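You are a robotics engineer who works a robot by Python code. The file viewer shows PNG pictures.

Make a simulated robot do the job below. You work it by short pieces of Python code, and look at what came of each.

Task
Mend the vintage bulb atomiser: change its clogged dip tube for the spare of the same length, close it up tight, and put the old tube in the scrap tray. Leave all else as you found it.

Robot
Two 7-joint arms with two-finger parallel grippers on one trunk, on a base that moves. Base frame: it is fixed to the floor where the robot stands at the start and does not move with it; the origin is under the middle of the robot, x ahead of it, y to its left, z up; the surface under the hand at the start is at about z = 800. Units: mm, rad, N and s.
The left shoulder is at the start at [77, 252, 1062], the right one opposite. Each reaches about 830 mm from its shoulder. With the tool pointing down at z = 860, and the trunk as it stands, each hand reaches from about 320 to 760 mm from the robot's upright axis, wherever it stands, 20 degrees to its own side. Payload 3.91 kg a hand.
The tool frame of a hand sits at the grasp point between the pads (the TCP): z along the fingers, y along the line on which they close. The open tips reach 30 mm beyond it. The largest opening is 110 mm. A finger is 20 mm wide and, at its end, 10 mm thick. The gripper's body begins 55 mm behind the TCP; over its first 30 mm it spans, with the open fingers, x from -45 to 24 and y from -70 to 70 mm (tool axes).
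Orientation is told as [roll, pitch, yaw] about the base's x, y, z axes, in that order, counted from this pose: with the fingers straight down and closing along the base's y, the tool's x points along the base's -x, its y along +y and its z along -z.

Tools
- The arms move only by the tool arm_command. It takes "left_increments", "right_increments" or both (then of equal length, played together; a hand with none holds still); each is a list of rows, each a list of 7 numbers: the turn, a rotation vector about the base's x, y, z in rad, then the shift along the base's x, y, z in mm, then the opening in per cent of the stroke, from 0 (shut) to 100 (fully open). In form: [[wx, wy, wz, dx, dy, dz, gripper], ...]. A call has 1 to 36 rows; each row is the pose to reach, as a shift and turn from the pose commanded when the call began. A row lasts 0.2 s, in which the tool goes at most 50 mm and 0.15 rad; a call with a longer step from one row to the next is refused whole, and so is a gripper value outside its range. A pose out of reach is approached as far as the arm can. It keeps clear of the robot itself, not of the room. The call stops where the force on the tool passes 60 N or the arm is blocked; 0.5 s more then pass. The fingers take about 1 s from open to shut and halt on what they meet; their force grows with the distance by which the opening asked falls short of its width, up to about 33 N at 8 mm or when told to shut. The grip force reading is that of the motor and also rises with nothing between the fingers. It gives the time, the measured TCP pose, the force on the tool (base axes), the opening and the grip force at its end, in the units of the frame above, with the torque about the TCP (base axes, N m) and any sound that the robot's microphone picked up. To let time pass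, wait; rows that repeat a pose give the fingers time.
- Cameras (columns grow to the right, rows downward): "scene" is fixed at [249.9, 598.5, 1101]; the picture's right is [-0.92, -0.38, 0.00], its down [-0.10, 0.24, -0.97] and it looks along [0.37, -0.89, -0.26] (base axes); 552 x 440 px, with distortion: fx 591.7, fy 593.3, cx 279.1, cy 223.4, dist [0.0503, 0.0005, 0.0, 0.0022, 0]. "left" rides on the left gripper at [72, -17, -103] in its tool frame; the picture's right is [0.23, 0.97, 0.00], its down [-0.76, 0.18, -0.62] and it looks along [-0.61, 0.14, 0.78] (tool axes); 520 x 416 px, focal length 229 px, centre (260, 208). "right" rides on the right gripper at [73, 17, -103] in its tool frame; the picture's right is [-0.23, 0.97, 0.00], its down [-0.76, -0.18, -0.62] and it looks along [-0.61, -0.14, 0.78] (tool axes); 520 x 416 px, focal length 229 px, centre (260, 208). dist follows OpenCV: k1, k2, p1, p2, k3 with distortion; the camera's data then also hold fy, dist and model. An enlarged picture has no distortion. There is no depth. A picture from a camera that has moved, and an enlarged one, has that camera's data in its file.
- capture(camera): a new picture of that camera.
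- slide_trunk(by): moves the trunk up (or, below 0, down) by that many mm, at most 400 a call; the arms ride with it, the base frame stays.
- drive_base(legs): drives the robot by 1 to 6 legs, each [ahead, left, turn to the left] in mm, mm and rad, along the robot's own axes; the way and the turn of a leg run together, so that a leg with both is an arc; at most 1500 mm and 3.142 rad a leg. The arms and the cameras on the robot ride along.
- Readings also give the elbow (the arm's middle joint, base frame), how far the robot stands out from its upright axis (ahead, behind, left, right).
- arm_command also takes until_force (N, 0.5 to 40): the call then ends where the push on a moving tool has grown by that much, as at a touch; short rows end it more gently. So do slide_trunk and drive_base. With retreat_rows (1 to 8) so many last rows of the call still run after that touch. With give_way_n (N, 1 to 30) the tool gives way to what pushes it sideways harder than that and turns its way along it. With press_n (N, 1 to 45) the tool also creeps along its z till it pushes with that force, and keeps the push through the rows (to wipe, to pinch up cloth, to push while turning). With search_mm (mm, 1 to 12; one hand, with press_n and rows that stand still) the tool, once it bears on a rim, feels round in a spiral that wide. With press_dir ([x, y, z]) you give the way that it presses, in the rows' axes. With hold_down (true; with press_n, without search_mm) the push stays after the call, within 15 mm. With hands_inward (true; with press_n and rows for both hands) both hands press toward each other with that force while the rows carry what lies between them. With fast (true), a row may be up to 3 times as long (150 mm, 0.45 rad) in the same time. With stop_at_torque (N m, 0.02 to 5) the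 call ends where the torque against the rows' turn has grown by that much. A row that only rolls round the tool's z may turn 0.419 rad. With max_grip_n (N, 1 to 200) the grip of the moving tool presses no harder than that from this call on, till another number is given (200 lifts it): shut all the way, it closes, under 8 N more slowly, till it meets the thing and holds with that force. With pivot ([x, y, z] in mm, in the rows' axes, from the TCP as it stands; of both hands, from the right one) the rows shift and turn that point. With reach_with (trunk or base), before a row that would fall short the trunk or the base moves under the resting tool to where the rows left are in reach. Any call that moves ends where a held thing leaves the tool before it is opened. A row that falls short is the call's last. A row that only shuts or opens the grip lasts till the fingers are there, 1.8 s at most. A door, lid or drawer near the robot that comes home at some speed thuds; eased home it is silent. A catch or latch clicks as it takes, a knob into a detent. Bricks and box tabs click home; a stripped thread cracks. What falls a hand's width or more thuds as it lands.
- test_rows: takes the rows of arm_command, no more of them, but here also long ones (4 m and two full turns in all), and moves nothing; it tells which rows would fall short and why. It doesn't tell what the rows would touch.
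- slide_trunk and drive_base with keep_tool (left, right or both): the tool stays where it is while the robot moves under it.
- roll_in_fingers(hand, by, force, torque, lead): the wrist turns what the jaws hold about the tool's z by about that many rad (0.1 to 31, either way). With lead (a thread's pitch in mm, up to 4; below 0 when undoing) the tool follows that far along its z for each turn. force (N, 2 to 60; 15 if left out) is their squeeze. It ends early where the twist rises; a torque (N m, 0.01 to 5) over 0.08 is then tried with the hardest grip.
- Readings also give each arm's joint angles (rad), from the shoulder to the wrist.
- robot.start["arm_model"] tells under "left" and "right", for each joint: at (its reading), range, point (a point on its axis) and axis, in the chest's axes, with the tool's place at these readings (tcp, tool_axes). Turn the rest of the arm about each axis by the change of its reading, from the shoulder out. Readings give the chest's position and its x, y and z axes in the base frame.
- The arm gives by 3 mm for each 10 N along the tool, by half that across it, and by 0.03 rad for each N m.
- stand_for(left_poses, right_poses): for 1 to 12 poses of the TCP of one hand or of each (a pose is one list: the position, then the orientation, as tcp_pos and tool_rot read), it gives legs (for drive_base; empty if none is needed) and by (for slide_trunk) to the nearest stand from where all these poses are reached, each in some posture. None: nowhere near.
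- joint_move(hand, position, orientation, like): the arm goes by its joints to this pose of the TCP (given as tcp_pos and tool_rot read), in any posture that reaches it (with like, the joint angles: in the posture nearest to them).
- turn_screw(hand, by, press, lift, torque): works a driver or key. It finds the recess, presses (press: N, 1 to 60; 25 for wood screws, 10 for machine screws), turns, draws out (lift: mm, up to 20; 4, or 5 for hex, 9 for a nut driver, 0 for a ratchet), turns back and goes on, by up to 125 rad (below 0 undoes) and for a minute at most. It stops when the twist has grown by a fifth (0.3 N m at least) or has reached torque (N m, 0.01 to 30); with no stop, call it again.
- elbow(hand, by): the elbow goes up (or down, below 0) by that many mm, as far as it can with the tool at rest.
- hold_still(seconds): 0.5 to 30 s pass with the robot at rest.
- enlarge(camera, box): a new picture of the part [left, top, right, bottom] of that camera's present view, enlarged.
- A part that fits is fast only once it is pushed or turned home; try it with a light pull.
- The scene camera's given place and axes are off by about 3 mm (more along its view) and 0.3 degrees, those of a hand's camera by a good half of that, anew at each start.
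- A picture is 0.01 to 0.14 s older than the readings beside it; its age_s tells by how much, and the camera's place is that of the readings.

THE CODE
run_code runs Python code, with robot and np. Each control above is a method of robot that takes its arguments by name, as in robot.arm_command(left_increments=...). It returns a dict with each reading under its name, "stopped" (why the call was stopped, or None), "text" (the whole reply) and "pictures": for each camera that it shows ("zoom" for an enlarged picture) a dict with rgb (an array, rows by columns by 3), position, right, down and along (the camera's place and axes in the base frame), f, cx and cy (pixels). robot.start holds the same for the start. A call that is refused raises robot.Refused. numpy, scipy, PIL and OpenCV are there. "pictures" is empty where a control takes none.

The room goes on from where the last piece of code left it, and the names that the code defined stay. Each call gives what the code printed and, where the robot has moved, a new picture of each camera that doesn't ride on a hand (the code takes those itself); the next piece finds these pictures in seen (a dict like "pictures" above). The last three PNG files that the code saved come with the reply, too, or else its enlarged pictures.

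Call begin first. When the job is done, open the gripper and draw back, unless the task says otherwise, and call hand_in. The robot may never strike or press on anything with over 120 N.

Request:
begin()

```text
The code runs in /workdir/runs/start0.
time_s: 0.0
left_tcp_pos: [479.5, 12.0, 1050.2]
left_tool_rot: [0.0, -0.001, 0.0]
left_contact_force: [0.3, 0.9, -0.1]
left_wrist_torque: [0.0, -0.01, -0.01]
left_width: 109.7
left_grip_force: 0.1
left_joint angles: [2.327, 0.201, -1.276, 1.539, -1.382, 1.904, -1.744]
left_elbow: [400.6, 291.7, 1132.9]
right_tcp_pos: [379.8, -330.9, 1091.0]
right_tool_rot: [0.0, 0.0, -0.002]
right_contact_force: [-0.1, 0.1, 0.2]
right_wrist_torque: [0.01, 0.0, 0.01]
right_width: 110.1
right_grip_force: 0.0
right_joint angles: [0.443, 2.211, 0.515, 2.059, 2.292, -1.545, 0.691]
right_elbow: [127.8, -509.1, 1268.0]
trunk travel left (down, up): [-325.0, 189.0]
robot x, y, heading: [-1.3, -0.4, -0.0]
stands out: [525.0, 311.0, 359.0, 591.0]
chest position: [59.9, -0.4, 1072.8]
chest axes: [[0.8457, 0.0, -0.5337], [0.0, 1.0, 0.0], [0.5337, 0.0, 0.8457]]
at 0 s; pictures: scene
```

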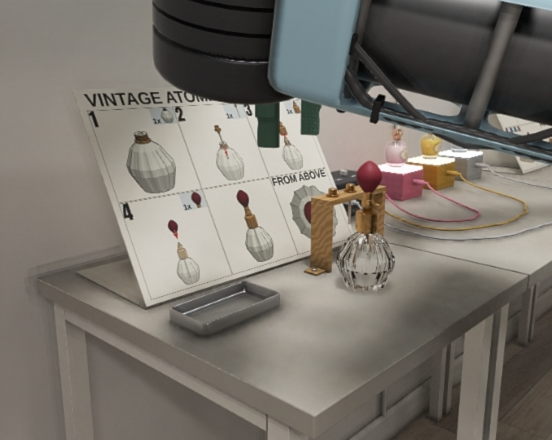

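```python
from PIL import Image
def save(p,name,s=1):
    im=Image.fromarray(p['rgb'].astype('uint8'))
    if s!=1: im=im.resize((int(im.width*s),int(im.height*s)),Image.LANCZOS)
    im.save(name)
r=robot.capture(camera='left'); print(r['text']); pl=r['pictures']['left']; save(pl,'l.png',2)
print({k:v for k,v in pl.items() if k!='rgb'})
r=robot.capture(camera='right'); pr=r['pictures']['right']; save(pr,'r.png',2)
r=robot.enlarge(camera='scene',box=[290,150,430,300]); save(r['pictures']['zoom'],'z.png')
print({k:v for k,v in r['pictures']['zoom'].items() if k!='rgb'}, r['pictures']['zoom']['rgb'].shape)
print(robot.start.keys())
print(robot.start['arm_model'])
```

```text
taken
{'position': array([ 408. ,   -5.9, 1153.7]), 'right': array([-0.228 ,  0.9736, -0.0015]), 'down': array([0.7615, 0.1793, 0.6228]), 'along': array([ 0.6067,  0.1409, -0.7824]), 'f': 229.3, 'cx': 260.0, 'cy': 208.0, 'age_s': 0.026}
{'position': array([ 249.9,  598.5, 1101. ]), 'right': array([-0.9241, -0.3821,  0.    ]), 'down': array([-0.0997,  0.2412, -0.9653]), 'along': array([ 0.3689, -0.8921, -0.261 ]), 'f': 1754.0, 'cx': 37.3, 'cy': 216.7, 'age_s': 0.042} (443, 552, 3)
dict_keys(['stopped', 'text', 'time_s', 'left_tcp_pos', 'left_tool_rot', 'left_contact_force', 'left_wrist_torque', 'left_width', 'left_grip_force', 'left_joint angles', 'left_elbow', 'right_tcp_pos', 'right_tool_rot', 'right_contact_force', 'right_wrist_torque', 'right_width', 'right_grip_force', 'right_joint angles', 'right_elbow', 'trunk travel left (down, up)', 'robot x, y, heading', 'stands out', 'chest position', 'chest axes', 'pictures', 'arm_model'])
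{'left': {'at': [2.32705, 0.20141, -1.27601, 1.53868, -1.3816, 1.90485, -1.74411], 'range': [[-1.15192, 2.96706], [-0.40143, 2.56563], [-2.56563, 2.56563], [0.03491, 2.51327], [-2.86234, 2.86234], [-2.00713, 2.00713], [-3.00197, 3.00197]], 'point': [[20.0, 182.0, 0.0], [20.0, 252.0, 0.0], [91.2, 272.0, 67.1], [255.4, 290.5, 234.0], [273.1, 205.9, 289.7], [265.4, 11.5, 365.7], [294.7, 11.5, 319.2]], 'axis': [[0.0, -1.0, 0.0], [-0.6862, 0.0, 0.7274], [-0.7127, -0.2001, -0.6724], [0.6989, -0.2847, -0.6561], [0.0372, 0.9306, -0.3642], [0.833, 0.1724, 0.5258], [-0.5338, 0.0, 0.8456]], 'slides': [False, False, False, False, False, False, False], 'tcp': [366.8, 11.5, 205.1], 'tool_axes': [[-0.8456, -0.0001, -0.5338], [-0.0001, 1.0, 0.0], [0.5338, 0.0, -0.8456]]}, 'right': {'at': [0.44296, 2.2122, 0.51557, 2.06019, 2.29092, -1.54531, 0.69063], 'range': [[-1.15192, 2.96706], [-0.40143, 2.56563], [-2.56563, 2.56563], [0.03491, 2.51327], [-2.86234, 2.86234], [-2.00713, 2.00713], [-3.00197, 3.00197]], 'point': [[20.0, -182.0, 0.0], [20.0, -252.0, 0.0], [-5.6, -332.0, 54.0], [-46.8, -509.8, 201.8], [20.4, -464.3, 264.7], [159.3, -331.2, 346.2], [188.7, -331.2, 299.7]], 'axis': [[0.0, -1.0, 0.0], [-0.9035, 0.0, -0.4286], [-0.2564, -0.8013, 0.5405], [-0.7443, 0.5205, 0.4185], [0.6649, 0.637, 0.3901], [0.5386, -0.7707, 0.3406], [0.5344, -0.0001, -0.8453]], 'slides': [False, False, False, False, False, False, False], 'tcp': [260.8, -331.2, 185.6], 'tool_axes': [[-0.8453, -0.0003, -0.5344], [-0.0002, 1.0, -0.0002], [0.5344, -0.0001, -0.8453]]}}
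at 0 s; pictures: l.png, r.png, z.png
```

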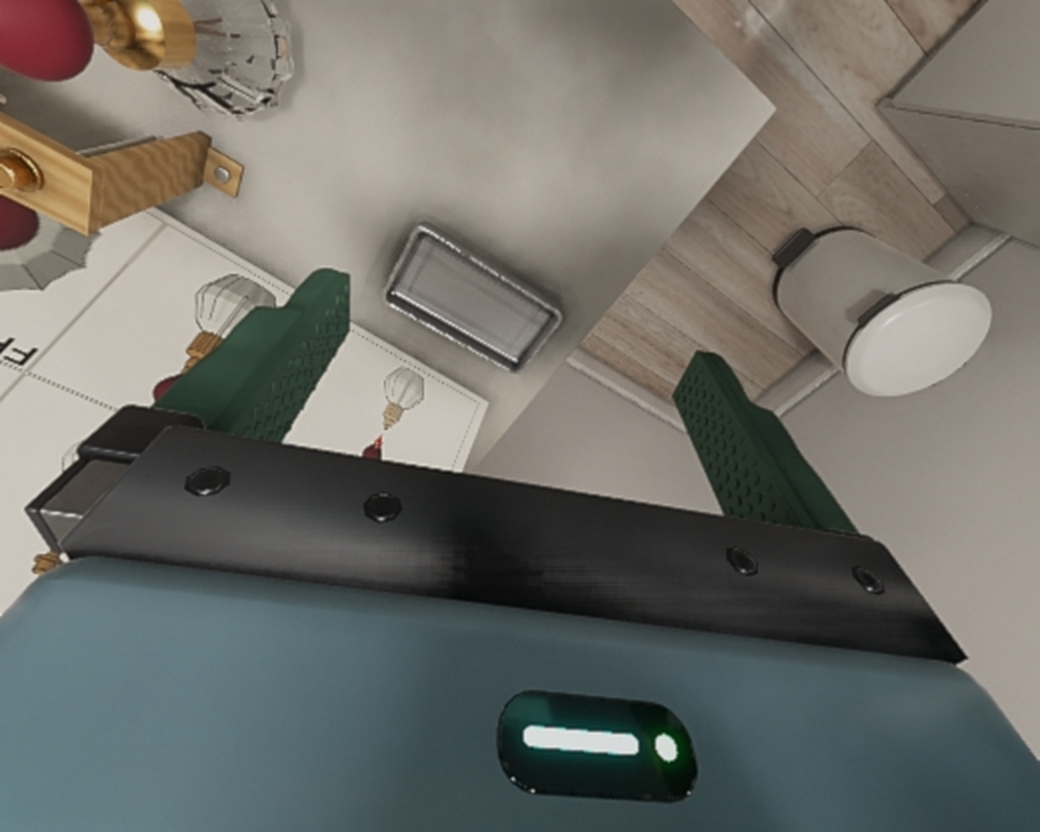

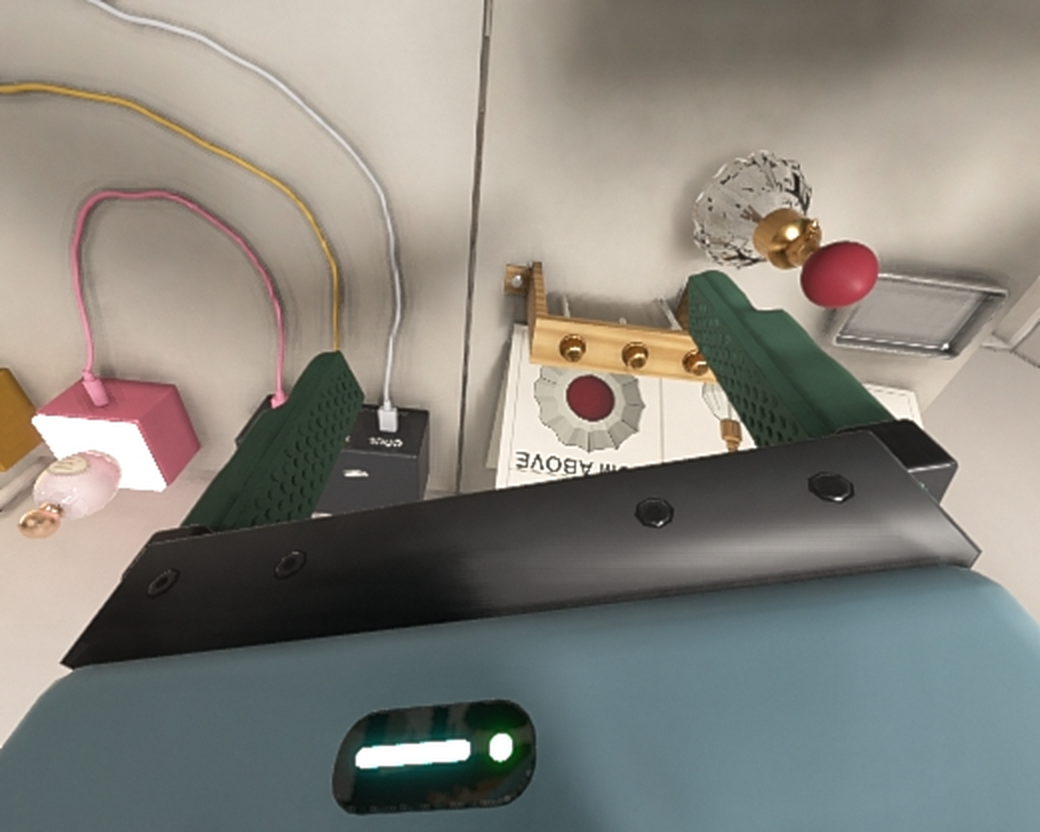

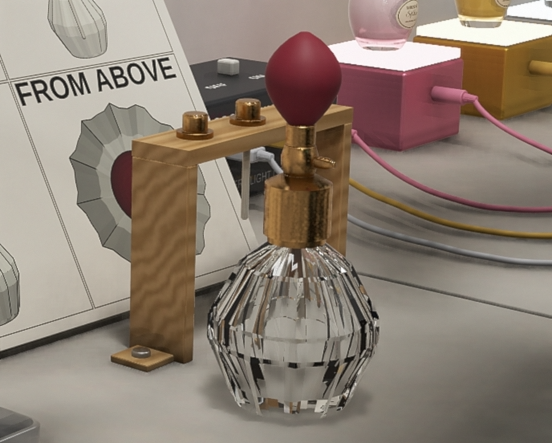

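```python
r=robot.enlarge(camera='scene',box=[70,80,230,210]); save(r['pictures']['zoom'],'z1.png',1.6)
r=robot.enlarge(camera='scene',box=[200,80,360,210]); save(r['pictures']['zoom'],'z2.png',1.6)
r=robot.enlarge(camera='scene',box=[140,175,300,305]); save(r['pictures']['zoom'],'z3.png',1.6)
```

```text
at 0 s; pictures: z1.png, z2.png, z3.png
```

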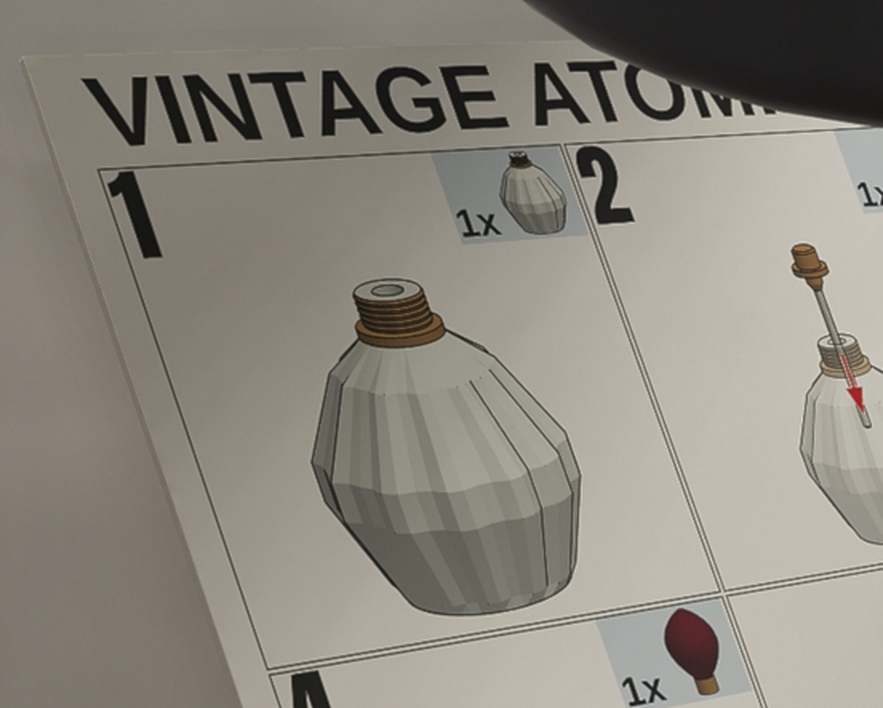

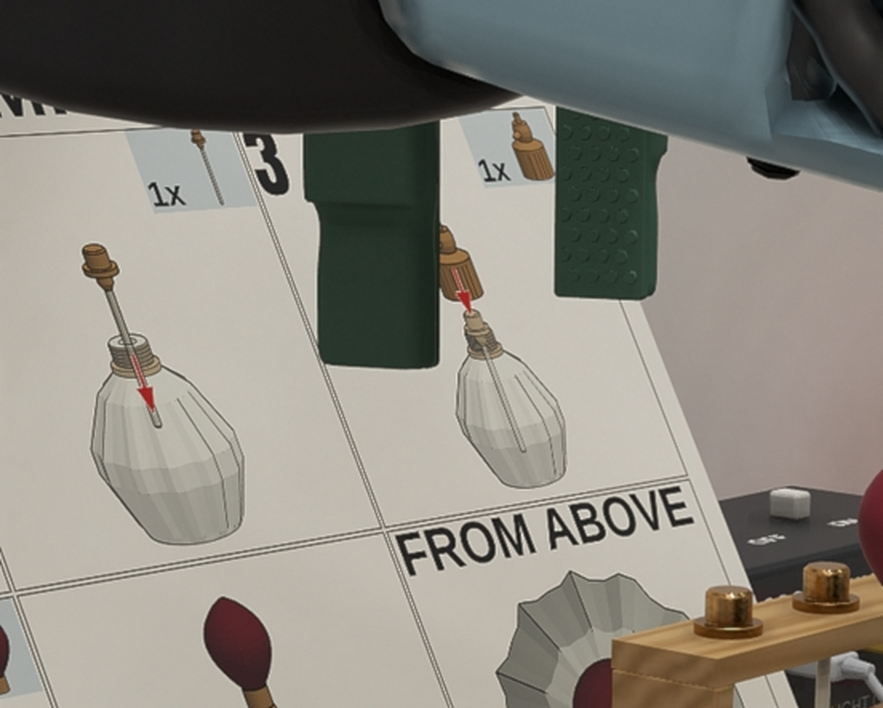

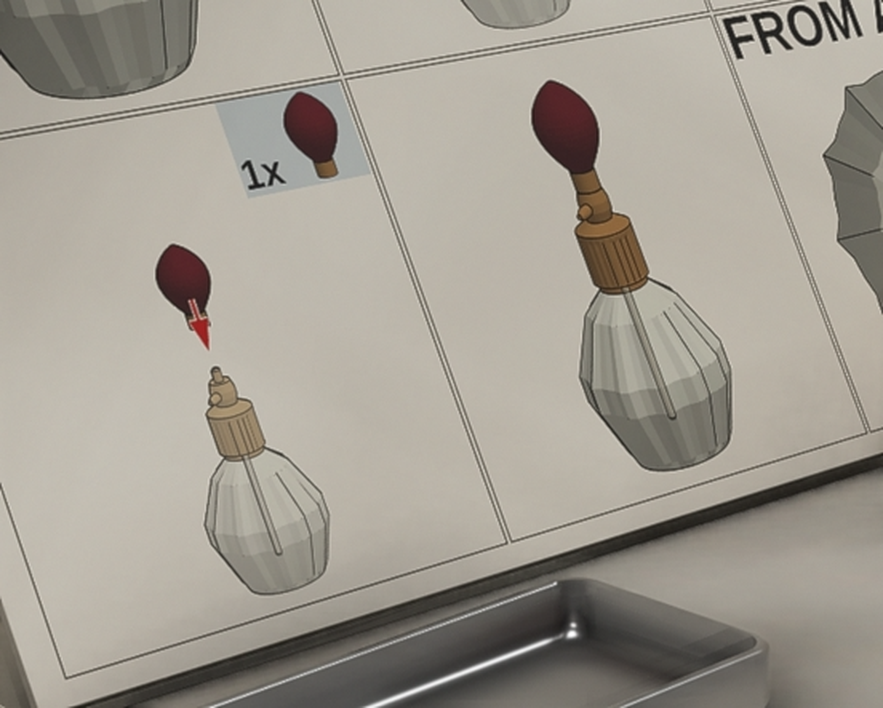

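```python
import cv2
from scipy.spatial.transform import Rotation as Rot
np.set_printoptions(precision=2,suppress=True,linewidth=150)
def ray(p,u,v):
    if 'dist' in p and p.get('dist') is not None:
        K=np.array([[p['f'],0,p['cx']],[0,p.get('fy',p['f']),p['cy']],[0,0,1]])
        x,y=cv2.undistortPoints(np.array([[[u,v]]],float),K,np.array(p['dist'],float))[0,0]
    else:
        x=(u-p['cx'])/p['f']; y=(v-p['cy'])/p['f']
    d=np.array(p['along'])+x*np.array(p['right'])+y*np.array(p['down'])
    return np.array(p['position'],float), d/np.linalg.norm(d)
def tri(*rays):
    A=np.zeros((3,3));b=np.zeros(3)
    for o,d in rays:
        M=np.eye(3)-np.outer(d,d);A+=M;b+=M@o
    x=np.linalg.solve(A,b)
    return x,[round(float(np.linalg.norm(np.cross(x-o,d))),1) for o,d in rays]
def atz(r,z):
    o,d=r; return o+d*(z-o[2])/d[2]
def proj(p,X):
    v=np.array(X,float)-p['position']; z=v@p['along']
    return np.array([p['cx']+p['f']*(v@p['right'])/z, p['cy']+p['f']*(v@p['down'])/z])
r=robot.enlarge(camera='scene',box=[290,150,430,300]); z0=r['pictures']['zoom']
ps=robot.start['pictures']['scene']
print({k:v for k,v in ps.items() if k!='rgb'})
print('bulb',tri(ray(z0,303,79),ray(pr,840/2,273/2),ray(pl,30/2,22/2)))
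print('collar',tri(ray(z0,298,212),ray(pr,785/2,237/2),ray(pl,150/2,28/2)))
print('screw L',tri(ray(z0,141,352),ray(pl,222/2,174/2)))
print('tube1',tri(ray(z0,195,115),ray(pr,698/2,365/2)))
print('tube2',tri(ray(z0,248,103),ray(pr,635/2,358/2)))
print('table corner',tri(ray(ps,313,420),ray(pl,775/2,108/2)))
```

```text
{'position': array([ 249.9,  598.5, 1101. ]), 'right': array([-0.92, -0.38,  0.  ]), 'down': array([-0.1 ,  0.24, -0.97]), 'along': array([ 0.37, -0.89, -0.26]), 'f': 591.7, 'cx': 279.1, 'cy': 223.4, 'fy': 593.3, 'dist': array([0.05, 0.  , 0.  , 0.  , 0.  ]), 'model': 'radial', 'age_s': 0.042}
bulb (array([ 437.62, -167.7 ,  953.45]), [1.2, 0.7, 1.2])
collar (array([ 437.63, -168.28,  890.78]), [1.5, 1.4, 2.0])
screw L (array([ 519.03, -189.5 ,  805.97]), [0.4, 0.4])
tube1 (array([ 506.22, -231.55,  919.31]), [1.3, 1.3])
tube2 (array([ 490.79, -274.38,  918.7 ]), [1.3, 1.3])
table corner (array([398.68, 160.79, 797.24]), [0.0, 0.0])
at 0 s; pictures: 008_zoom.png
```

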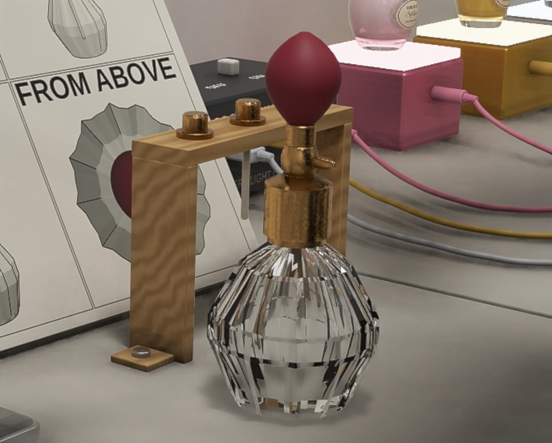

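```python
r=robot.enlarge(camera='scene',box=[322,158,414,236]); z1=r['pictures']['zoom']; save(z1,'z1.png',1.8)
r=robot.enlarge(camera='right',box=[335,65,455,165]); z2=r['pictures']['zoom']; save(z2,'z2.png',1.8)
r=robot.enlarge(camera='right',box=[245,115,365,215]); z3=r['pictures']['zoom']; save(z3,'z3.png',1.8)
```

```text
at 0 s; pictures: z1.png, z2.png, z3.png
```

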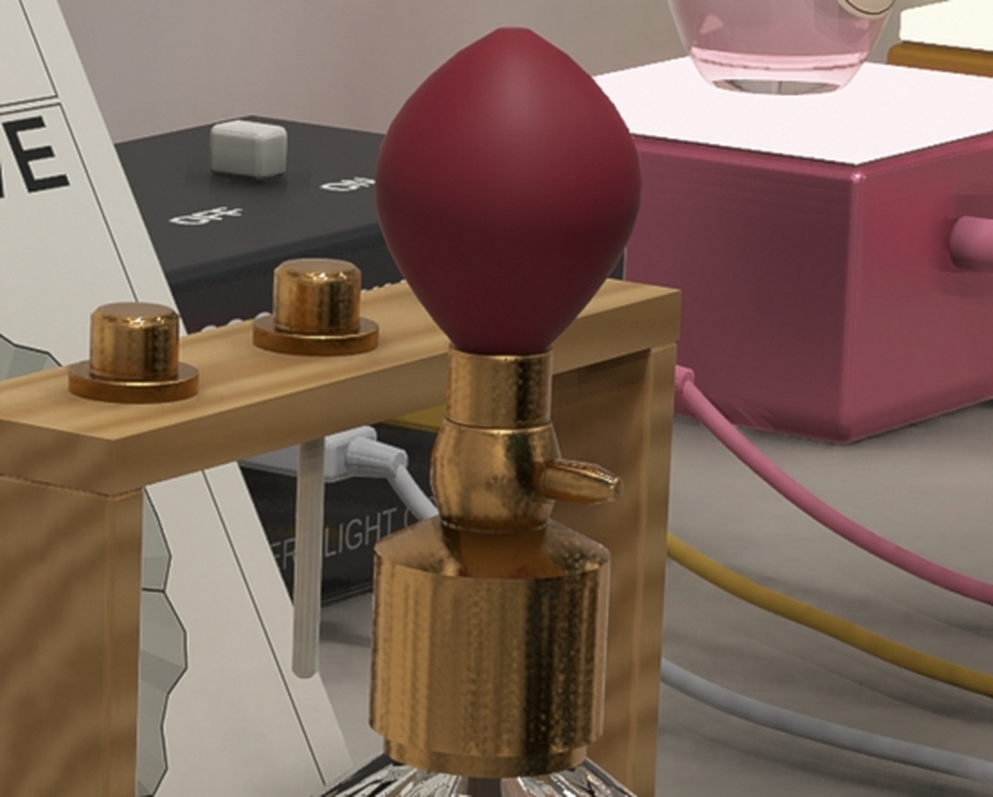

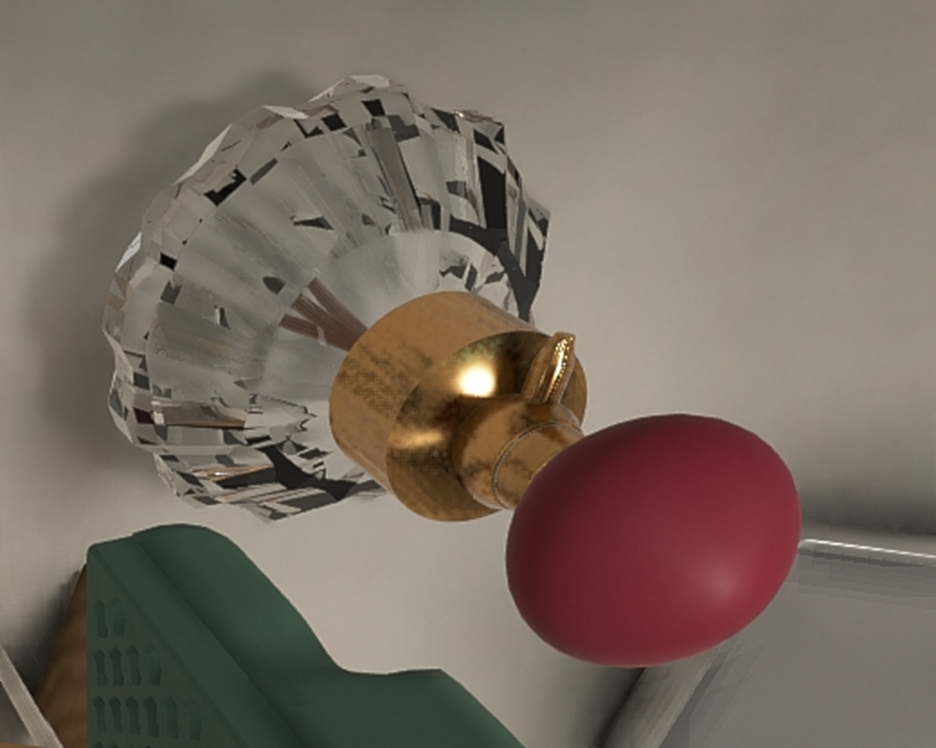

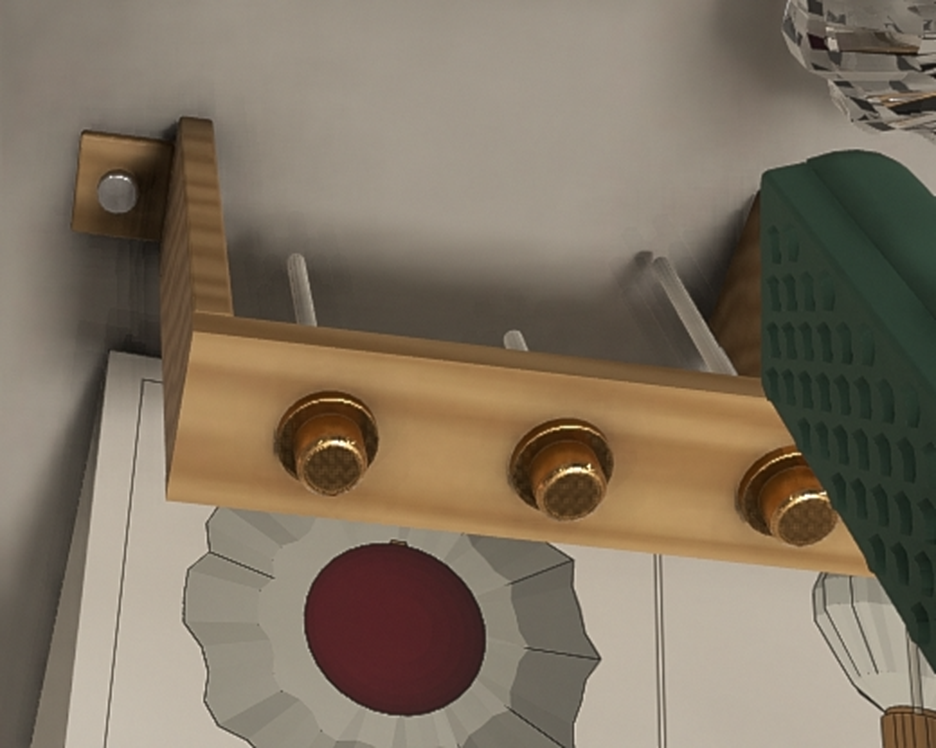

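```python
R0=np.diag([-1.,1,-1])
S={'last':robot.start}
def rpy2R(rpy): return Rot.from_euler('xyz',rpy).as_matrix()@R0
def R2rpy(R): return Rot.from_matrix(R@R0.T).as_euler('xyz')
def sideR(phi_deg,e_deg,cam_top):
    p=np.radians(phi_deg);e=np.radians(e_deg)
    z=np.array([np.cos(e)*np.cos(p),np.cos(e)*np.sin(p),-np.sin(e)])
    x=np.array([np.sin(e)*np.cos(p),np.sin(e)*np.sin(p),np.cos(e)])*(1 if cam_top else -1)
    return np.column_stack([x,np.cross(z,x),z])
def upd(r):
    if 'left_tcp_pos' in r and 'right_tcp_pos' in r: S['last']=r
    else:
        d=dict(S['last']); d.update(r); S['last']=d
    return r
def pose(h):
    r=S['last']; return np.array(r[h+'_tcp_pos'],float), rpy2R(r[h+'_tool_rot'])
G={'left':100,'right':100}
def mkrows(h,pos=None,R=None,grip=None,step=30,rstep=0.1,hold=0):
    p0,Rc=pose(h)
    dp=np.zeros(3) if pos is None else np.array(pos,float)-p0
    w=np.zeros(3) if R is None else Rot.from_matrix(R@Rc.T).as_rotvec()
    g=G[h] if grip is None else grip
    n=max(1,int(np.ceil(max(np.linalg.norm(dp)/step,np.linalg.norm(w)/rstep))))
    n=min(n,36-hold)
    rows=[[*(w*k/n),*(dp*k/n),g] for k in range(1,n+1)]
    rows+= [rows[-1]]*hold
    return [[float(v) for v in r] for r in rows]
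def brief(r,hs=('left','right')):
    print('t',r.get('time_s'),'stopped:',r.get('stopped'))
    for h in hs:
        if h+'_tcp_pos' in r:
            print(' ',h,'pos',r[h+'_tcp_pos'],'rot',r[h+'_tool_rot'],'F',r[h+'_contact_force'],'T',r[h+'_wrist_torque'],'w',r[h+'_width'],'g',r[h+'_grip_force'])
def goto(h,pos=None,R=None,grip=None,step=30,rstep=0.1,hold=0,quiet=False,**kw):
    rows=mkrows(h,pos,R,grip,step,rstep,hold)
    if grip is not None: G[h]=grip
    r=upd(robot.arm_command(**{h+'_increments':rows},**kw))
    if not quiet: brief(r,(h,))
    return r
def test(h,pos=None,R=None):
    r=robot.test_rows(**{h+'_increments':mkrows(h,pos,R)}); print(r['text']); return r
B=np.array([437.6,-168.0])
def P(xy,z): return np.array([xy[0],xy[1],z],float)
def pz(pos,R): return [float(v) for v in (*pos,*R2rpy(R))]
for phi in (-10,20,50,70):
    print('right',phi); test('right',P(B,890),sideR(phi,27,False))
for phi in (-100,-80):
    print('left',phi); test('left',P(B,842)-15*sideR(phi,18,True)[:,2],sideR(phi,18,True))
r=robot.stand_for(left_poses=[pz(P(B,842),sideR(-95,18,True))],right_poses=[pz(P(B,890),sideR(f,27,False)) for f in (0,30,60)])
print(r['text'])
```

```text
right -10
right hand would fall short: row 6, 7, 8, 9, 10, 11, 12 (row 6: joint 4 at its end (1 is at the shoulder); short by 7.0 mm and 0.035 rad; the last pose is in reach with the trunk moved by 50.0 mm; with reach_with the robot looks for a place from which the rows are in reach)
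right 20
right hand would fall short: row 6, 7, 8, 9, 10, 11, 12 (row 6: joint 4 at its end (1 is at the shoulder); short by 3.0 mm and 0.017 rad; the last pose is in reach with the trunk moved by 100.0 mm; with reach_with the robot looks for a place from which the rows are in reach)
right 50
right hand would fall short: row 10, 11, 12, 13 (row 10: joint 4 at its end (1 is at the shoulder); short by 19.0 mm and 0.105 rad; another posture of the arm reaches the last pose; with reach_with the robot looks for a place from which the rows are in reach)
right 70
every row is in reach
left -100
every row is in reach
left -80
every row is in reach
legs: [[0.0, 0.0, -0.262]]
by: 0.0
at 0 s; pictures: scene
```

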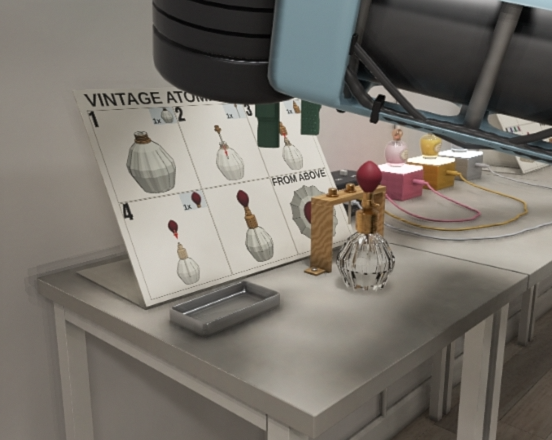

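```python
from scipy.optimize import least_squares
AM=robot.start['arm_model']
def chest(r=None):
    r=r or S['last']; return np.array(r['chest position'],float), np.array(r['chest axes'],float).T
def fk(h,q,ch=None):
    m=AM[h]; R=np.eye(3); t=np.zeros(3); pts=[]
    for i in range(7):
        a=np.array(m['axis'][i]); a=a/np.linalg.norm(a); p=np.array(m['point'][i])
        pts.append(R@p+t)
        Ri=Rot.from_rotvec(a*(q[i]-m['at'][i])).as_matrix()
        t=t+R@(p-Ri@p); R=R@Ri
    cp,cR=ch or chest()
    return cp+cR@(R@np.array(m['tcp'])+t), cR@R@np.array(m['tool_axes']).T, np.array([cp+cR@p for p in pts])
for h in ('left','right'):
    p,R,pts=fk(h,S['last'][h+'_joint angles']); print(p,R2rpy(R),pts)
def ik(h,pos,R,q0,ch=None,wreg=0.3):
    rg=np.array(AM[h]['range'])
    q0=np.clip(q0,rg[:,0]+.02,rg[:,1]-.02)
    def f(q):
        p,Rq,_=fk(h,q,ch)
        return np.r_[p-pos,200*Rot.from_matrix(Rq@R.T).as_rotvec(),wreg*(q-q0)]
    s=least_squares(f,q0,bounds=(rg[:,0]+.01,rg[:,1]-.01))
    return s.x,np.linalg.norm(s.fun[:6])
def chest_at(x,y,th):
    cp,cR=chest(robot.start); Rz=Rot.from_euler('z',th).as_matrix()
    return Rz@(cp-np.array([-1.3,-.4,0]))+np.array([x,y,0]),Rz@cR
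for back in (0,100,160):
    th=np.radians(-20); ch=chest_at(-back*np.cos(th),-back*np.sin(th),th)
    print('back',back)
    q=np.array(S['last']['right_joint angles'])
    for phi in (60,40,20,0,-20):
        q,e=ik('right',P(B,890),sideR(phi,27,False),q,ch); print(' R',phi,q,round(e,1),fk('right',q,ch)[2][3])
    q=np.array(S['last']['left_joint angles'])
    for phi in (-80,-100):
        q,e=ik('left',P(B,842),sideR(phi,18,True),q,ch); print(' L',phi,q,round(e,1),fk('left',q,ch)[2][3])
```

```text
[ 479.49   10.77 1050.44] [-0. -0. -0.] [[  76.81  181.6  1062.13]
 [  76.81  251.6  1062.13]
 [ 172.85  271.56 1080.87]
 [ 400.8   289.96 1134.37]
 [ 445.43  205.33 1172.02]
 [ 479.34   10.89 1240.38]
 [ 479.33   10.86 1185.42]]
[ 379.67 -331.72 1090.6 ] [ 0. -0. -0.] [[  76.81 -182.4  1062.13]
 [  76.81 -252.4  1062.13]
 [  83.97 -332.47 1121.36]
 [ 127.98 -510.46 1268.12]
 [ 218.44 -465.11 1285.54]
 [ 379.59 -332.23 1280.59]
 [ 379.62 -332.08 1225.57]]
back 0
 R 60 [-0.88  2.43  1.14  2.07  1.82 -0.13 -0.35] 0.0 [ 172.71 -540.55 1084.34]
 R 40 [-0.66  2.56  0.84  2.24  2.85  0.46 -1.11] 8.9 [ 192.78 -514.3  1142.75]
 R 20 [-0.81  2.56  0.89  2.33  2.85  0.89 -1.11] 40.7 [ 201.81 -516.75 1100.5 ]
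 R 0 [-1.14  2.56  1.13  2.37  2.85  1.32 -1.3 ] 65.4 [ 202.62 -513.67 1010.41]
 R -20 [-1.14  2.56  1.12  2.4   2.85  1.51 -1.2 ] 102.3 [ 202.4  -513.77 1009.99]
 L -80 [ 0.65 -0.02 -0.34  2.16 -2.41  1.19 -0.58] 0.0 [206.59 175.22 733.14]
 L -100 [ 0.8   0.04 -0.29  1.98 -2.01  1.36 -0.8 ] 0.0 [261.97 178.34 745.64]
back 100
 R 60 [-1.1   2.52  1.44  1.67  2.26 -0.44 -0.89] 0.0 [ 103.51 -487.31 1032.54]
 R 40 [-0.79  2.56  1.    1.88  2.85  0.16 -1.16] 12.6 [ 108.11 -480.98 1108.5 ]
 R 20 [-0.84  2.56  0.98  2.01  2.85  0.57 -1.07] 41.7 [ 109.53 -481.81 1095.54]
 R 0 [-1.14  2.56  1.22  2.07  2.85  1.02 -1.26] 71.3 [ 109.74 -478.99 1012.67]
 R -20 [-1.14  2.56  1.2   2.12  2.85  1.25 -1.18] 105.7 [ 109.48 -479.09 1012.1 ]
 L -80 [ 0.96  0.12 -0.42  1.81 -2.23  1.   -0.54] 0.0 [219.5  216.02 766.87]
 L -100 [ 1.1   0.11 -0.38  1.58 -1.83  1.22 -0.91] 0.0 [255.61 203.67 790.26]
back 160
 R 60 [-1.14  2.56  1.51  1.49  2.34 -0.51 -1.02] 21.2 [  55.89 -457.79 1021.12]
 R 40 [-1.14  2.56  1.5   1.64  1.38 -0.33  0.07] 4.7 [  55.82 -457.79 1020.74]
 R 20 [-1.14  2.56  1.48  1.81  0.5  -0.59  1.09] 14.4 [  55.71 -457.79 1020.15]
 R 0 [-1.14  2.56  1.47  1.92  0.31 -0.88  1.42] 43.3 [  55.64 -457.79 1019.85]
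 R -20 [-1.14  2.56  1.48  1.98  0.28 -1.12  1.6 ] 80.3 [  55.68 -457.79 1020.  ]
 L -80 [ 1.18  0.22 -0.59  1.55 -2.04  0.81 -0.56] 0.0 [226.98 244.04 809.51]
 L -100 [ 1.3   0.15 -0.5   1.28 -1.65  1.12 -1.04] 0.0 [248.47 215.38 834.14]
at 0 s; pictures: none, as the robot has not moved
```

```python
r=upd(robot.slide_trunk(by=100)); print(r['text'])
CH1=chest(r)
def chest_at(x,y,th):
    cp,cR=CH1; Rz=Rot.from_euler('z',th).as_matrix()
    return Rz@(cp-np.array([-1.3,-.4,0]))+np.array([x,y,0]),Rz@cR
rng=np.random.default_rng(0)
def margin(h,q):
    rg=np.array(AM[h]['range']); return np.minimum(q-rg[:,0],rg[:,1]-q).min()
def multi(h,pos,R,ch=None,n=25):
    rg=np.array(AM[h]['range']); out=[]
    for i in range(n):
        q,e=ik(h,pos,R,rng.uniform(rg[:,0],rg[:,1]),ch,wreg=0.05)
        if e<0.5: out.append((q,margin(h,q),fk(h,q,ch)[2][3]))
    out.sort(key=lambda o:-o[1]); return out
for back in (0,100):
    th=np.radians(-20); ch=chest_at(-back*np.cos(th),-back*np.sin(th),th)
    print('back',back)
    for phi in (0,50):
        for o in multi('right',P(B,890),sideR(phi,27,False),ch)[:5]: print(' R',phi,o[0],round(o[1],2),o[2])
    for o in multi('left',P(B,842),sideR(-95,18,True),ch)[:6]: print(' L',o[0],round(o[1],2),o[2])
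```

```text
time_s: 1.8
left_tcp_pos: [480.7, 11.8, 1149.5]
left_tool_rot: [0.0, -0.001, 0.0]
left_contact_force: [0.0, -0.2, -0.7]
left_wrist_torque: [-0.02, 0.04, 0.0]
left_width: 109.7
left_grip_force: 0.0
left_joint angles: [2.145, 0.169, -1.225, 1.457, -1.456, 1.953, -1.806]
left_elbow: [386.9, 280.1, 1220.2]
right_tcp_pos: [380.3, -332.1, 1189.4]
right_tool_rot: [0.001, 0.0, 0.0]
right_contact_force: [0.0, 0.2, -0.8]
right_wrist_torque: [0.0, -0.01, -0.03]
right_width: 110.1
right_grip_force: 0.0
right_joint angles: [0.265, 2.271, 0.496, 1.998, 2.307, -1.506, 0.639]
right_elbow: [121.5, -496.6, 1380.6]
trunk travel left (down, up): [-425.0, 89.0]
robot x, y, heading: [-1.2, -0.4, -0.0]
stands out: [525.0, 281.0, 352.0, 579.0]
chest position: [39.7, 0.4, 1169.5]
chest axes: [[0.9112, 0.0001, -0.4121], [0.0, 1.0, 0.0001], [0.4121, -0.0001, 0.9112]]
back 0
 R 0 [ 1.62  0.44 -1.83  2.13 -0.07 -1.38  1.65] 0.38 [ 201.82 -462.9  1038.33]
 R 0 [ 1.44  0.47 -1.65  2.13 -0.12 -1.36  1.47] 0.38 [ 174.28 -461.36  994.6 ]
 R 0 [ 1.39  0.47 -1.6   2.13 -0.13 -1.36  1.42] 0.38 [ 166.64 -459.29  983.25]
 R 0 [ 0.94  0.38 -1.14  2.13 -0.23 -1.28  0.97] 0.38 [  93.56 -407.3   890.09]
 R 0 [ 2.04  0.23 -2.27  2.13  0.07 -1.38  2.14] 0.3 [ 262.16 -417.94 1157.21]
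 R 50 [ 1.66  0.71 -1.75  1.96  0.75 -0.24  0.46] 0.55 [ 141.93 -526.32 1065.91]
 R 50 [ 1.63  0.71 -1.72  1.96  0.79 -0.25  0.4 ] 0.55 [ 139.53 -526.14 1061.21]
 R 50 [ 1.7   0.7  -1.8   1.96  0.65 -0.21  0.59] 0.55 [ 146.89 -526.34 1075.54]
 R 50 [ 1.37  0.71 -1.4   1.96  1.04 -0.42  0.01] 0.55 [ 112.67 -515.83 1006.75]
 R 50 [ 0.96  0.56 -0.88  1.96  1.09 -0.76 -0.33] 0.55 [  73.44 -460.98  918.33]
 L [ 1.47  0.64 -1.7   1.76 -0.25  0.07 -1.87] 0.76 [ 431.83  297.69 1015.43]
 L [ 1.49  0.64 -1.72  1.76 -0.04  0.07 -2.06] 0.76 [ 433.75  296.52 1018.66]
 L [ 1.27  0.64 -1.44  1.76 -1.3   0.2  -0.94] 0.76 [405.2  307.4  975.98]
 L [ 1.23  0.63 -1.38  1.76 -1.37  0.25 -0.9 ] 0.76 [397.86 308.39 966.44]
 L [ 1.21  0.63 -1.36  1.76 -1.39  0.26 -0.89] 0.76 [395.71 308.56 963.73]
 L [ 0.96  0.54 -1.01  1.76 -1.62  0.5  -0.84] 0.76 [349.5  302.34 913.44]
back 100
 R 0 [ 1.57  0.43 -1.64  1.83  0.02 -1.09  1.47] 0.68 [ 105.51 -424.98 1028.16]
 R 0 [ 1.51  0.43 -1.57  1.83  0.01 -1.09  1.4 ] 0.68 [  98.2  -422.81 1013.28]
 R 0 [ 1.19  0.38 -1.19  1.83 -0.04 -1.09  1.04] 0.68 [  58.58 -391.2   938.44]
 R 0 [ 1.85  0.37 -1.97  1.83  0.07 -1.08  1.79] 0.59 [ 139.47 -418.62 1102.09]
 R 0 [ 0.87  0.17 -0.79  1.83 -0.1  -1.06  0.59] 0.57 [  16.09 -311.67  871.5 ]
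 R 50 [ 1.58  0.58 -1.53  1.57  1.78 -0.35 -0.63] 0.94 [  76.01 -461.82 1042.54]
 R 50 [ 1.49  0.57 -1.4   1.57  1.67 -0.43 -0.59] 0.94 [  68.18 -456.7  1021.28]
 R 50 [ 1.04  0.33 -0.68  1.57  1.26 -0.93 -0.68] 0.73 [  37.19 -375.82  912.3 ]
 R 50 [ 0.95  0.19 -0.48  1.57  1.14 -1.09 -0.75] 0.6 [  34.87 -333.89  889.49]
 R 50 [ 1.79  0.56 -1.83  1.57  2.28 -0.17 -0.96] 0.59 [  95.9  -463.77 1092.08]
 L [ 1.32  0.46 -1.31  1.35 -0.9   0.45 -1.35] 0.86 [323.3  282.08 974.14]
 L [ 1.17  0.41 -1.05  1.35 -1.22  0.59 -1.2 ] 0.81 [297.38 275.4  939.98]
 L [ 1.01  0.28 -0.74  1.35  1.62 -0.8   2.01] 0.69 [260.81 253.22 903.53]
 L [ 1.72  0.44 -1.97  1.35  0.48  0.36 -2.34] 0.59 [ 368.24  258.64 1065.6 ]
 L [ 1.78  0.41 -2.07  1.35  0.68  0.4  -2.47] 0.5 [ 371.98  250.57 1078.82]
 L [ 1.83  0.39 -2.16  1.35 -2.3  -0.44  0.56] 0.4 [ 374.86  241.31 1091.85]
at 2 s; pictures: scene
```

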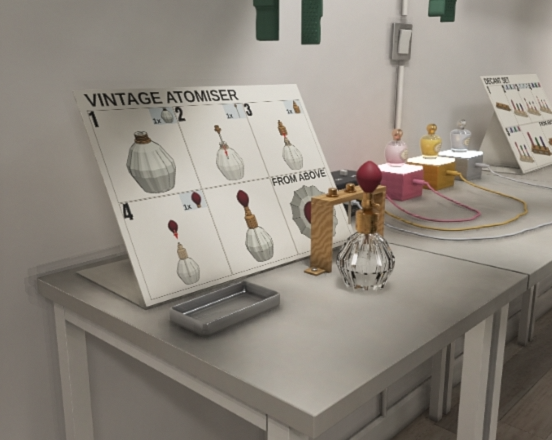

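```python
ref_scene=seen['scene']
r=robot.enlarge(camera='scene',box=[240,90,332,180]); save(r['pictures']['zoom'],'z1.png',1.6)
r=robot.enlarge(camera='scene',box=[322,225,414,300]); z4=r['pictures']['zoom']; save(z4,'z2.png',1.8)
r=upd(robot.drive_base(legs=[[0,0,-0.349],[-50,0,0]],until_force=10)); print(r['text'])
```

```text
time_s: 6.9
left_tcp_pos: [407.2, -135.4, 1151.7]
left_tool_rot: [-0.001, -0.001, -0.35]
left_contact_force: [-1.0, -0.2, 0.5]
left_wrist_torque: [0.0, -0.04, -0.02]
left_width: 109.7
left_grip_force: 0.0
left_joint angles: [2.147, 0.169, -1.223, 1.457, -1.456, 1.953, -1.805]
left_elbow: [408.5, 150.0, 1221.5]
right_tcp_pos: [195.5, -422.9, 1191.3]
right_tool_rot: [0.001, -0.003, -0.349]
right_contact_force: [0.0, -0.5, -0.1]
right_wrist_torque: [-0.01, -0.02, -0.01]
right_width: 110.1
right_grip_force: 0.0
right_joint angles: [0.265, 2.271, 0.496, 1.998, 2.307, -1.506, 0.639]
right_elbow: [-103.4, -492.0, 1380.8]
trunk travel left (down, up): [-423.0, 91.0]
robot x, y, heading: [-45.3, 13.8, -0.347]
stands out: [524.0, 281.0, 352.0, 579.0]
chest position: [-10.0, 4.3, 1170.6]
chest axes: [[0.8566, -0.3115, -0.4114], [0.3417, 0.9398, 0.0], [0.3866, -0.1406, 0.9115]]
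at 7 s; pictures: scene, z1.png, z2.png
```

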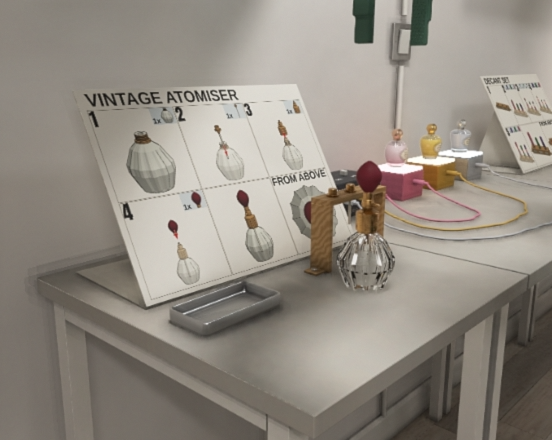

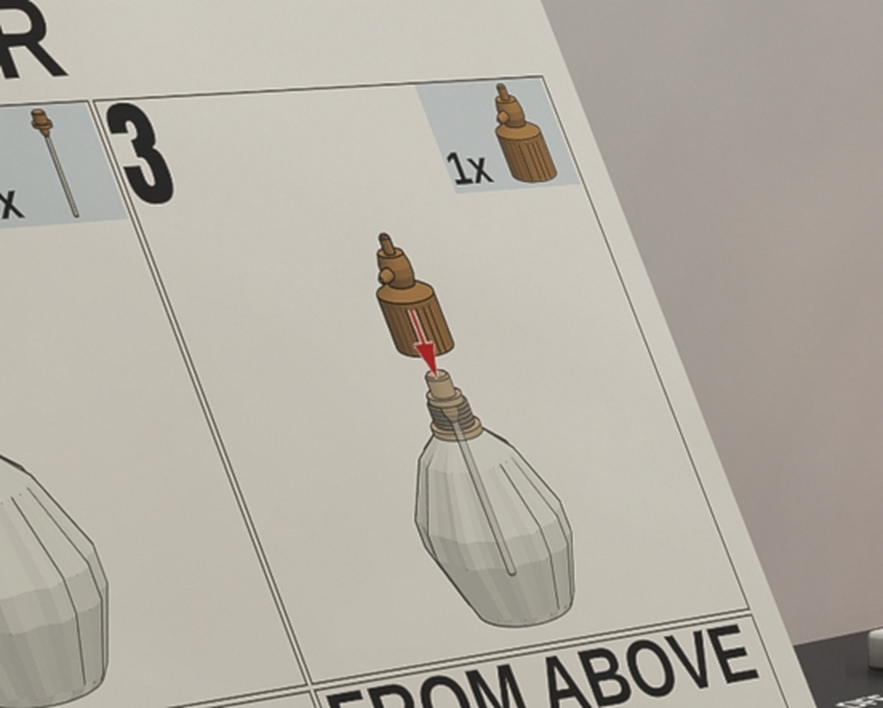

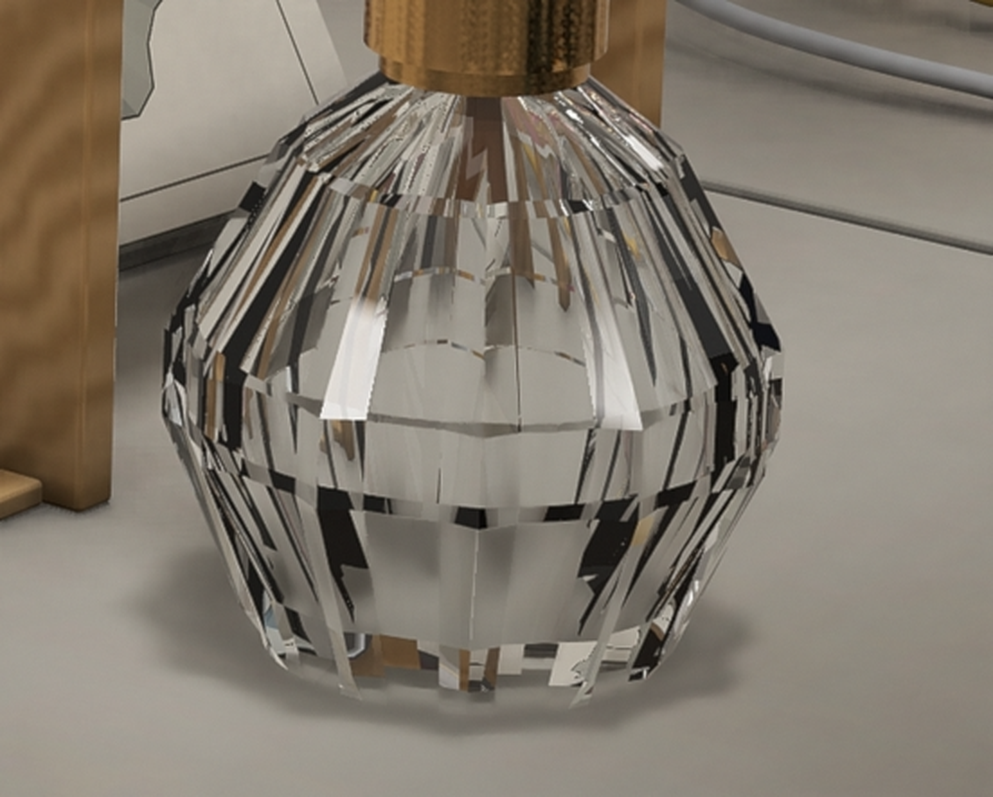

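```python
print('card BL',tri(ray(ps,147,306),ray(pl,488/2,400/2)))
for uv in [(423,223),(565,315),(518,372),(385,297)]: print('tray',atz(ray(pl,uv[0]/2,uv[1]/2),815))
for uv in [(170,310),(200,327),(281,292),(243,280)]: print('tray s',atz(ray(ps,*uv),815))
print('card BR',atz(ray(pr,516/2,323/2),803))
RL=sideR(-95,18,True)
test('left',[430,30,1100],RL)
q,e=ik('left',np.array([430,30,1100.]),RL,np.array([1.47,0.64,-1.7,1.76,-0.25,0.07,-1.87])); print(q,e)
RR=sideR(0,27,False)
q,e=ik('right',np.array([330,-280,1130.]),RR,np.array([1.6,0.45,-1.7,2.0,0,-1.2,1.5])); print(q,e,fk('right',q)[2])
```

```text
card BL (array([666.33,  23.17, 806.72]), [0.9, 0.9])
tray [516.48 -51.47 815.  ]
tray [561.43  66.63 815.  ]
tray [623.02  42.14 815.  ]
tray [578.94 -74.9  815.  ]
tray s [623.43  38.35 815.  ]
tray s [566.34  66.12 815.  ]
tray s [522.01 -65.91 815.  ]
tray s [586.71 -86.65 815.  ]
card BR [ 501.98 -363.76  803.  ]
every row is in reach
[ 2.13  1.29 -1.73  2.17 -0.57  0.51 -1.07] 0.0016824119050091349
[ 2.41  0.98 -1.76  2.5   0.76 -1.15  1.44] 8.23109829510293 [[ -55.06 -172.97 1162.37]
 [ -78.98 -238.76 1162.37]
 [ -59.2  -334.04 1184.81]
 [  15.82 -549.21 1241.65]
 [  83.03 -471.6  1240.41]
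 [ 169.27 -282.25 1221.49]
 [ 217.74 -281.93 1195.46]]
at 7 s; pictures: scene
```

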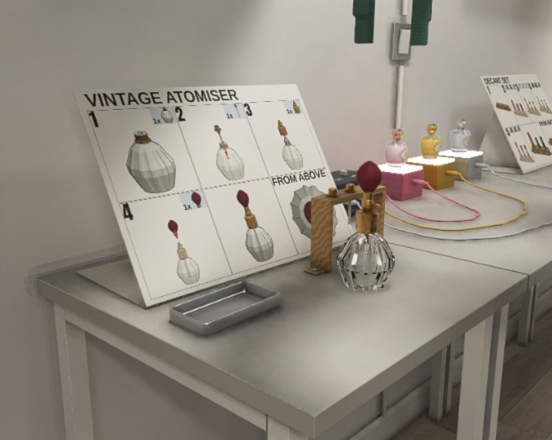

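```python
r=goto('left',[440,30,1100],RL); print(r['left_joint angles'],r['left_elbow'])
RR=sideR(0,35,False)
q,e=ik('right',np.array([390,-320,1130.]),RR,np.array([1.6,0.45,-1.7,2.0,0,-1.2,1.5])); print(q,e)
try:
    r=upd(robot.joint_move(hand='right',position=[390,-320,1130],orientation=[float(v) for v in R2rpy(RR)],like=[float(v) for v in q])); print(r['text'])
except robot.Refused as ex: print('refused',ex)
```

```text
t 11.7 stopped: None
  left pos [440.4, 29.3, 1098.4] rot [0.005, 1.261, 1.492] F [-0.1, 0.7, 0.5] T [-0.02, 0.02, 0.01] w 109.7 g 0.1
[1.529, 1.246, -1.056, 2.128, -0.859, 0.642, -0.838] [314.8, 479.6, 1117.9]
[ 2.03  0.94 -1.34  2.24  0.94 -1.22  1.05] 0.0010108235548332363
time_s: 16.0
left_tcp_pos: [440.7, 29.1, 1098.5]
left_tool_rot: [0.0, 1.257, 1.484]
left_contact_force: [-0.3, -0.1, 0.6]
left_wrist_torque: [0.0, 0.02, 0.02]
left_width: 109.7
left_grip_force: 0.1
left_joint angles: [1.578, 1.253, -1.114, 2.128, -0.834, 0.63, -0.86]
left_elbow: [316.2, 480.0, 1126.9]
right_tcp_pos: [390.5, -320.2, 1130.3]
right_tool_rot: [0.005, -0.96, -0.004]
right_contact_force: [0.1, -0.7, -0.1]
right_wrist_torque: [-0.02, -0.02, 0.0]
right_width: 110.1
right_grip_force: 0.1
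right_joint angles: [1.955, 0.934, -1.26, 2.244, 0.932, -1.25, 1.018]
right_elbow: [43.5, -552.4, 1163.3]
trunk travel left (down, up): [-423.0, 91.0]
robot x, y, heading: [-45.4, 13.8, -0.347]
stands out: [576.0, 280.0, 633.0, 573.0]
chest position: [-10.1, 2.7, 1170.1]
chest axes: [[0.8572, -0.3117, -0.4099], [0.3417, 0.9398, 0.0], [0.3852, -0.14, 0.9121]]
at 16 s; pictures: scene
```

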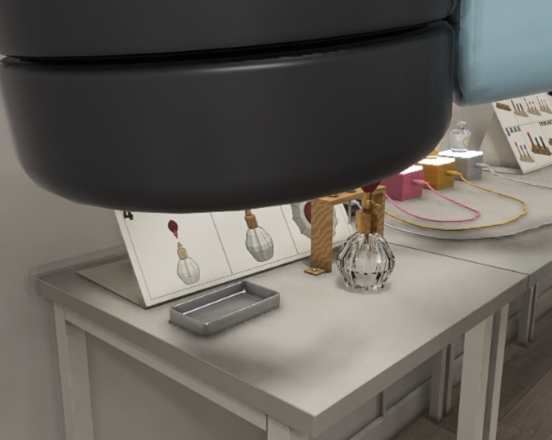

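```python
def cap(h,name=None,s=2):
    p=robot.capture(camera=h)['pictures'][h]
    if name: save(p,name,s)
    return p
def zoom(h,box,name=None,s=1.8):
    p=robot.enlarge(camera=h,box=[float(b) for b in box])['pictures']['zoom']
    if name: save(p,name,s)
    return p
pl=cap('left','l.png'); pr=cap('right','r.png')
```

```text
at 16 s; pictures: l.png, r.png
```

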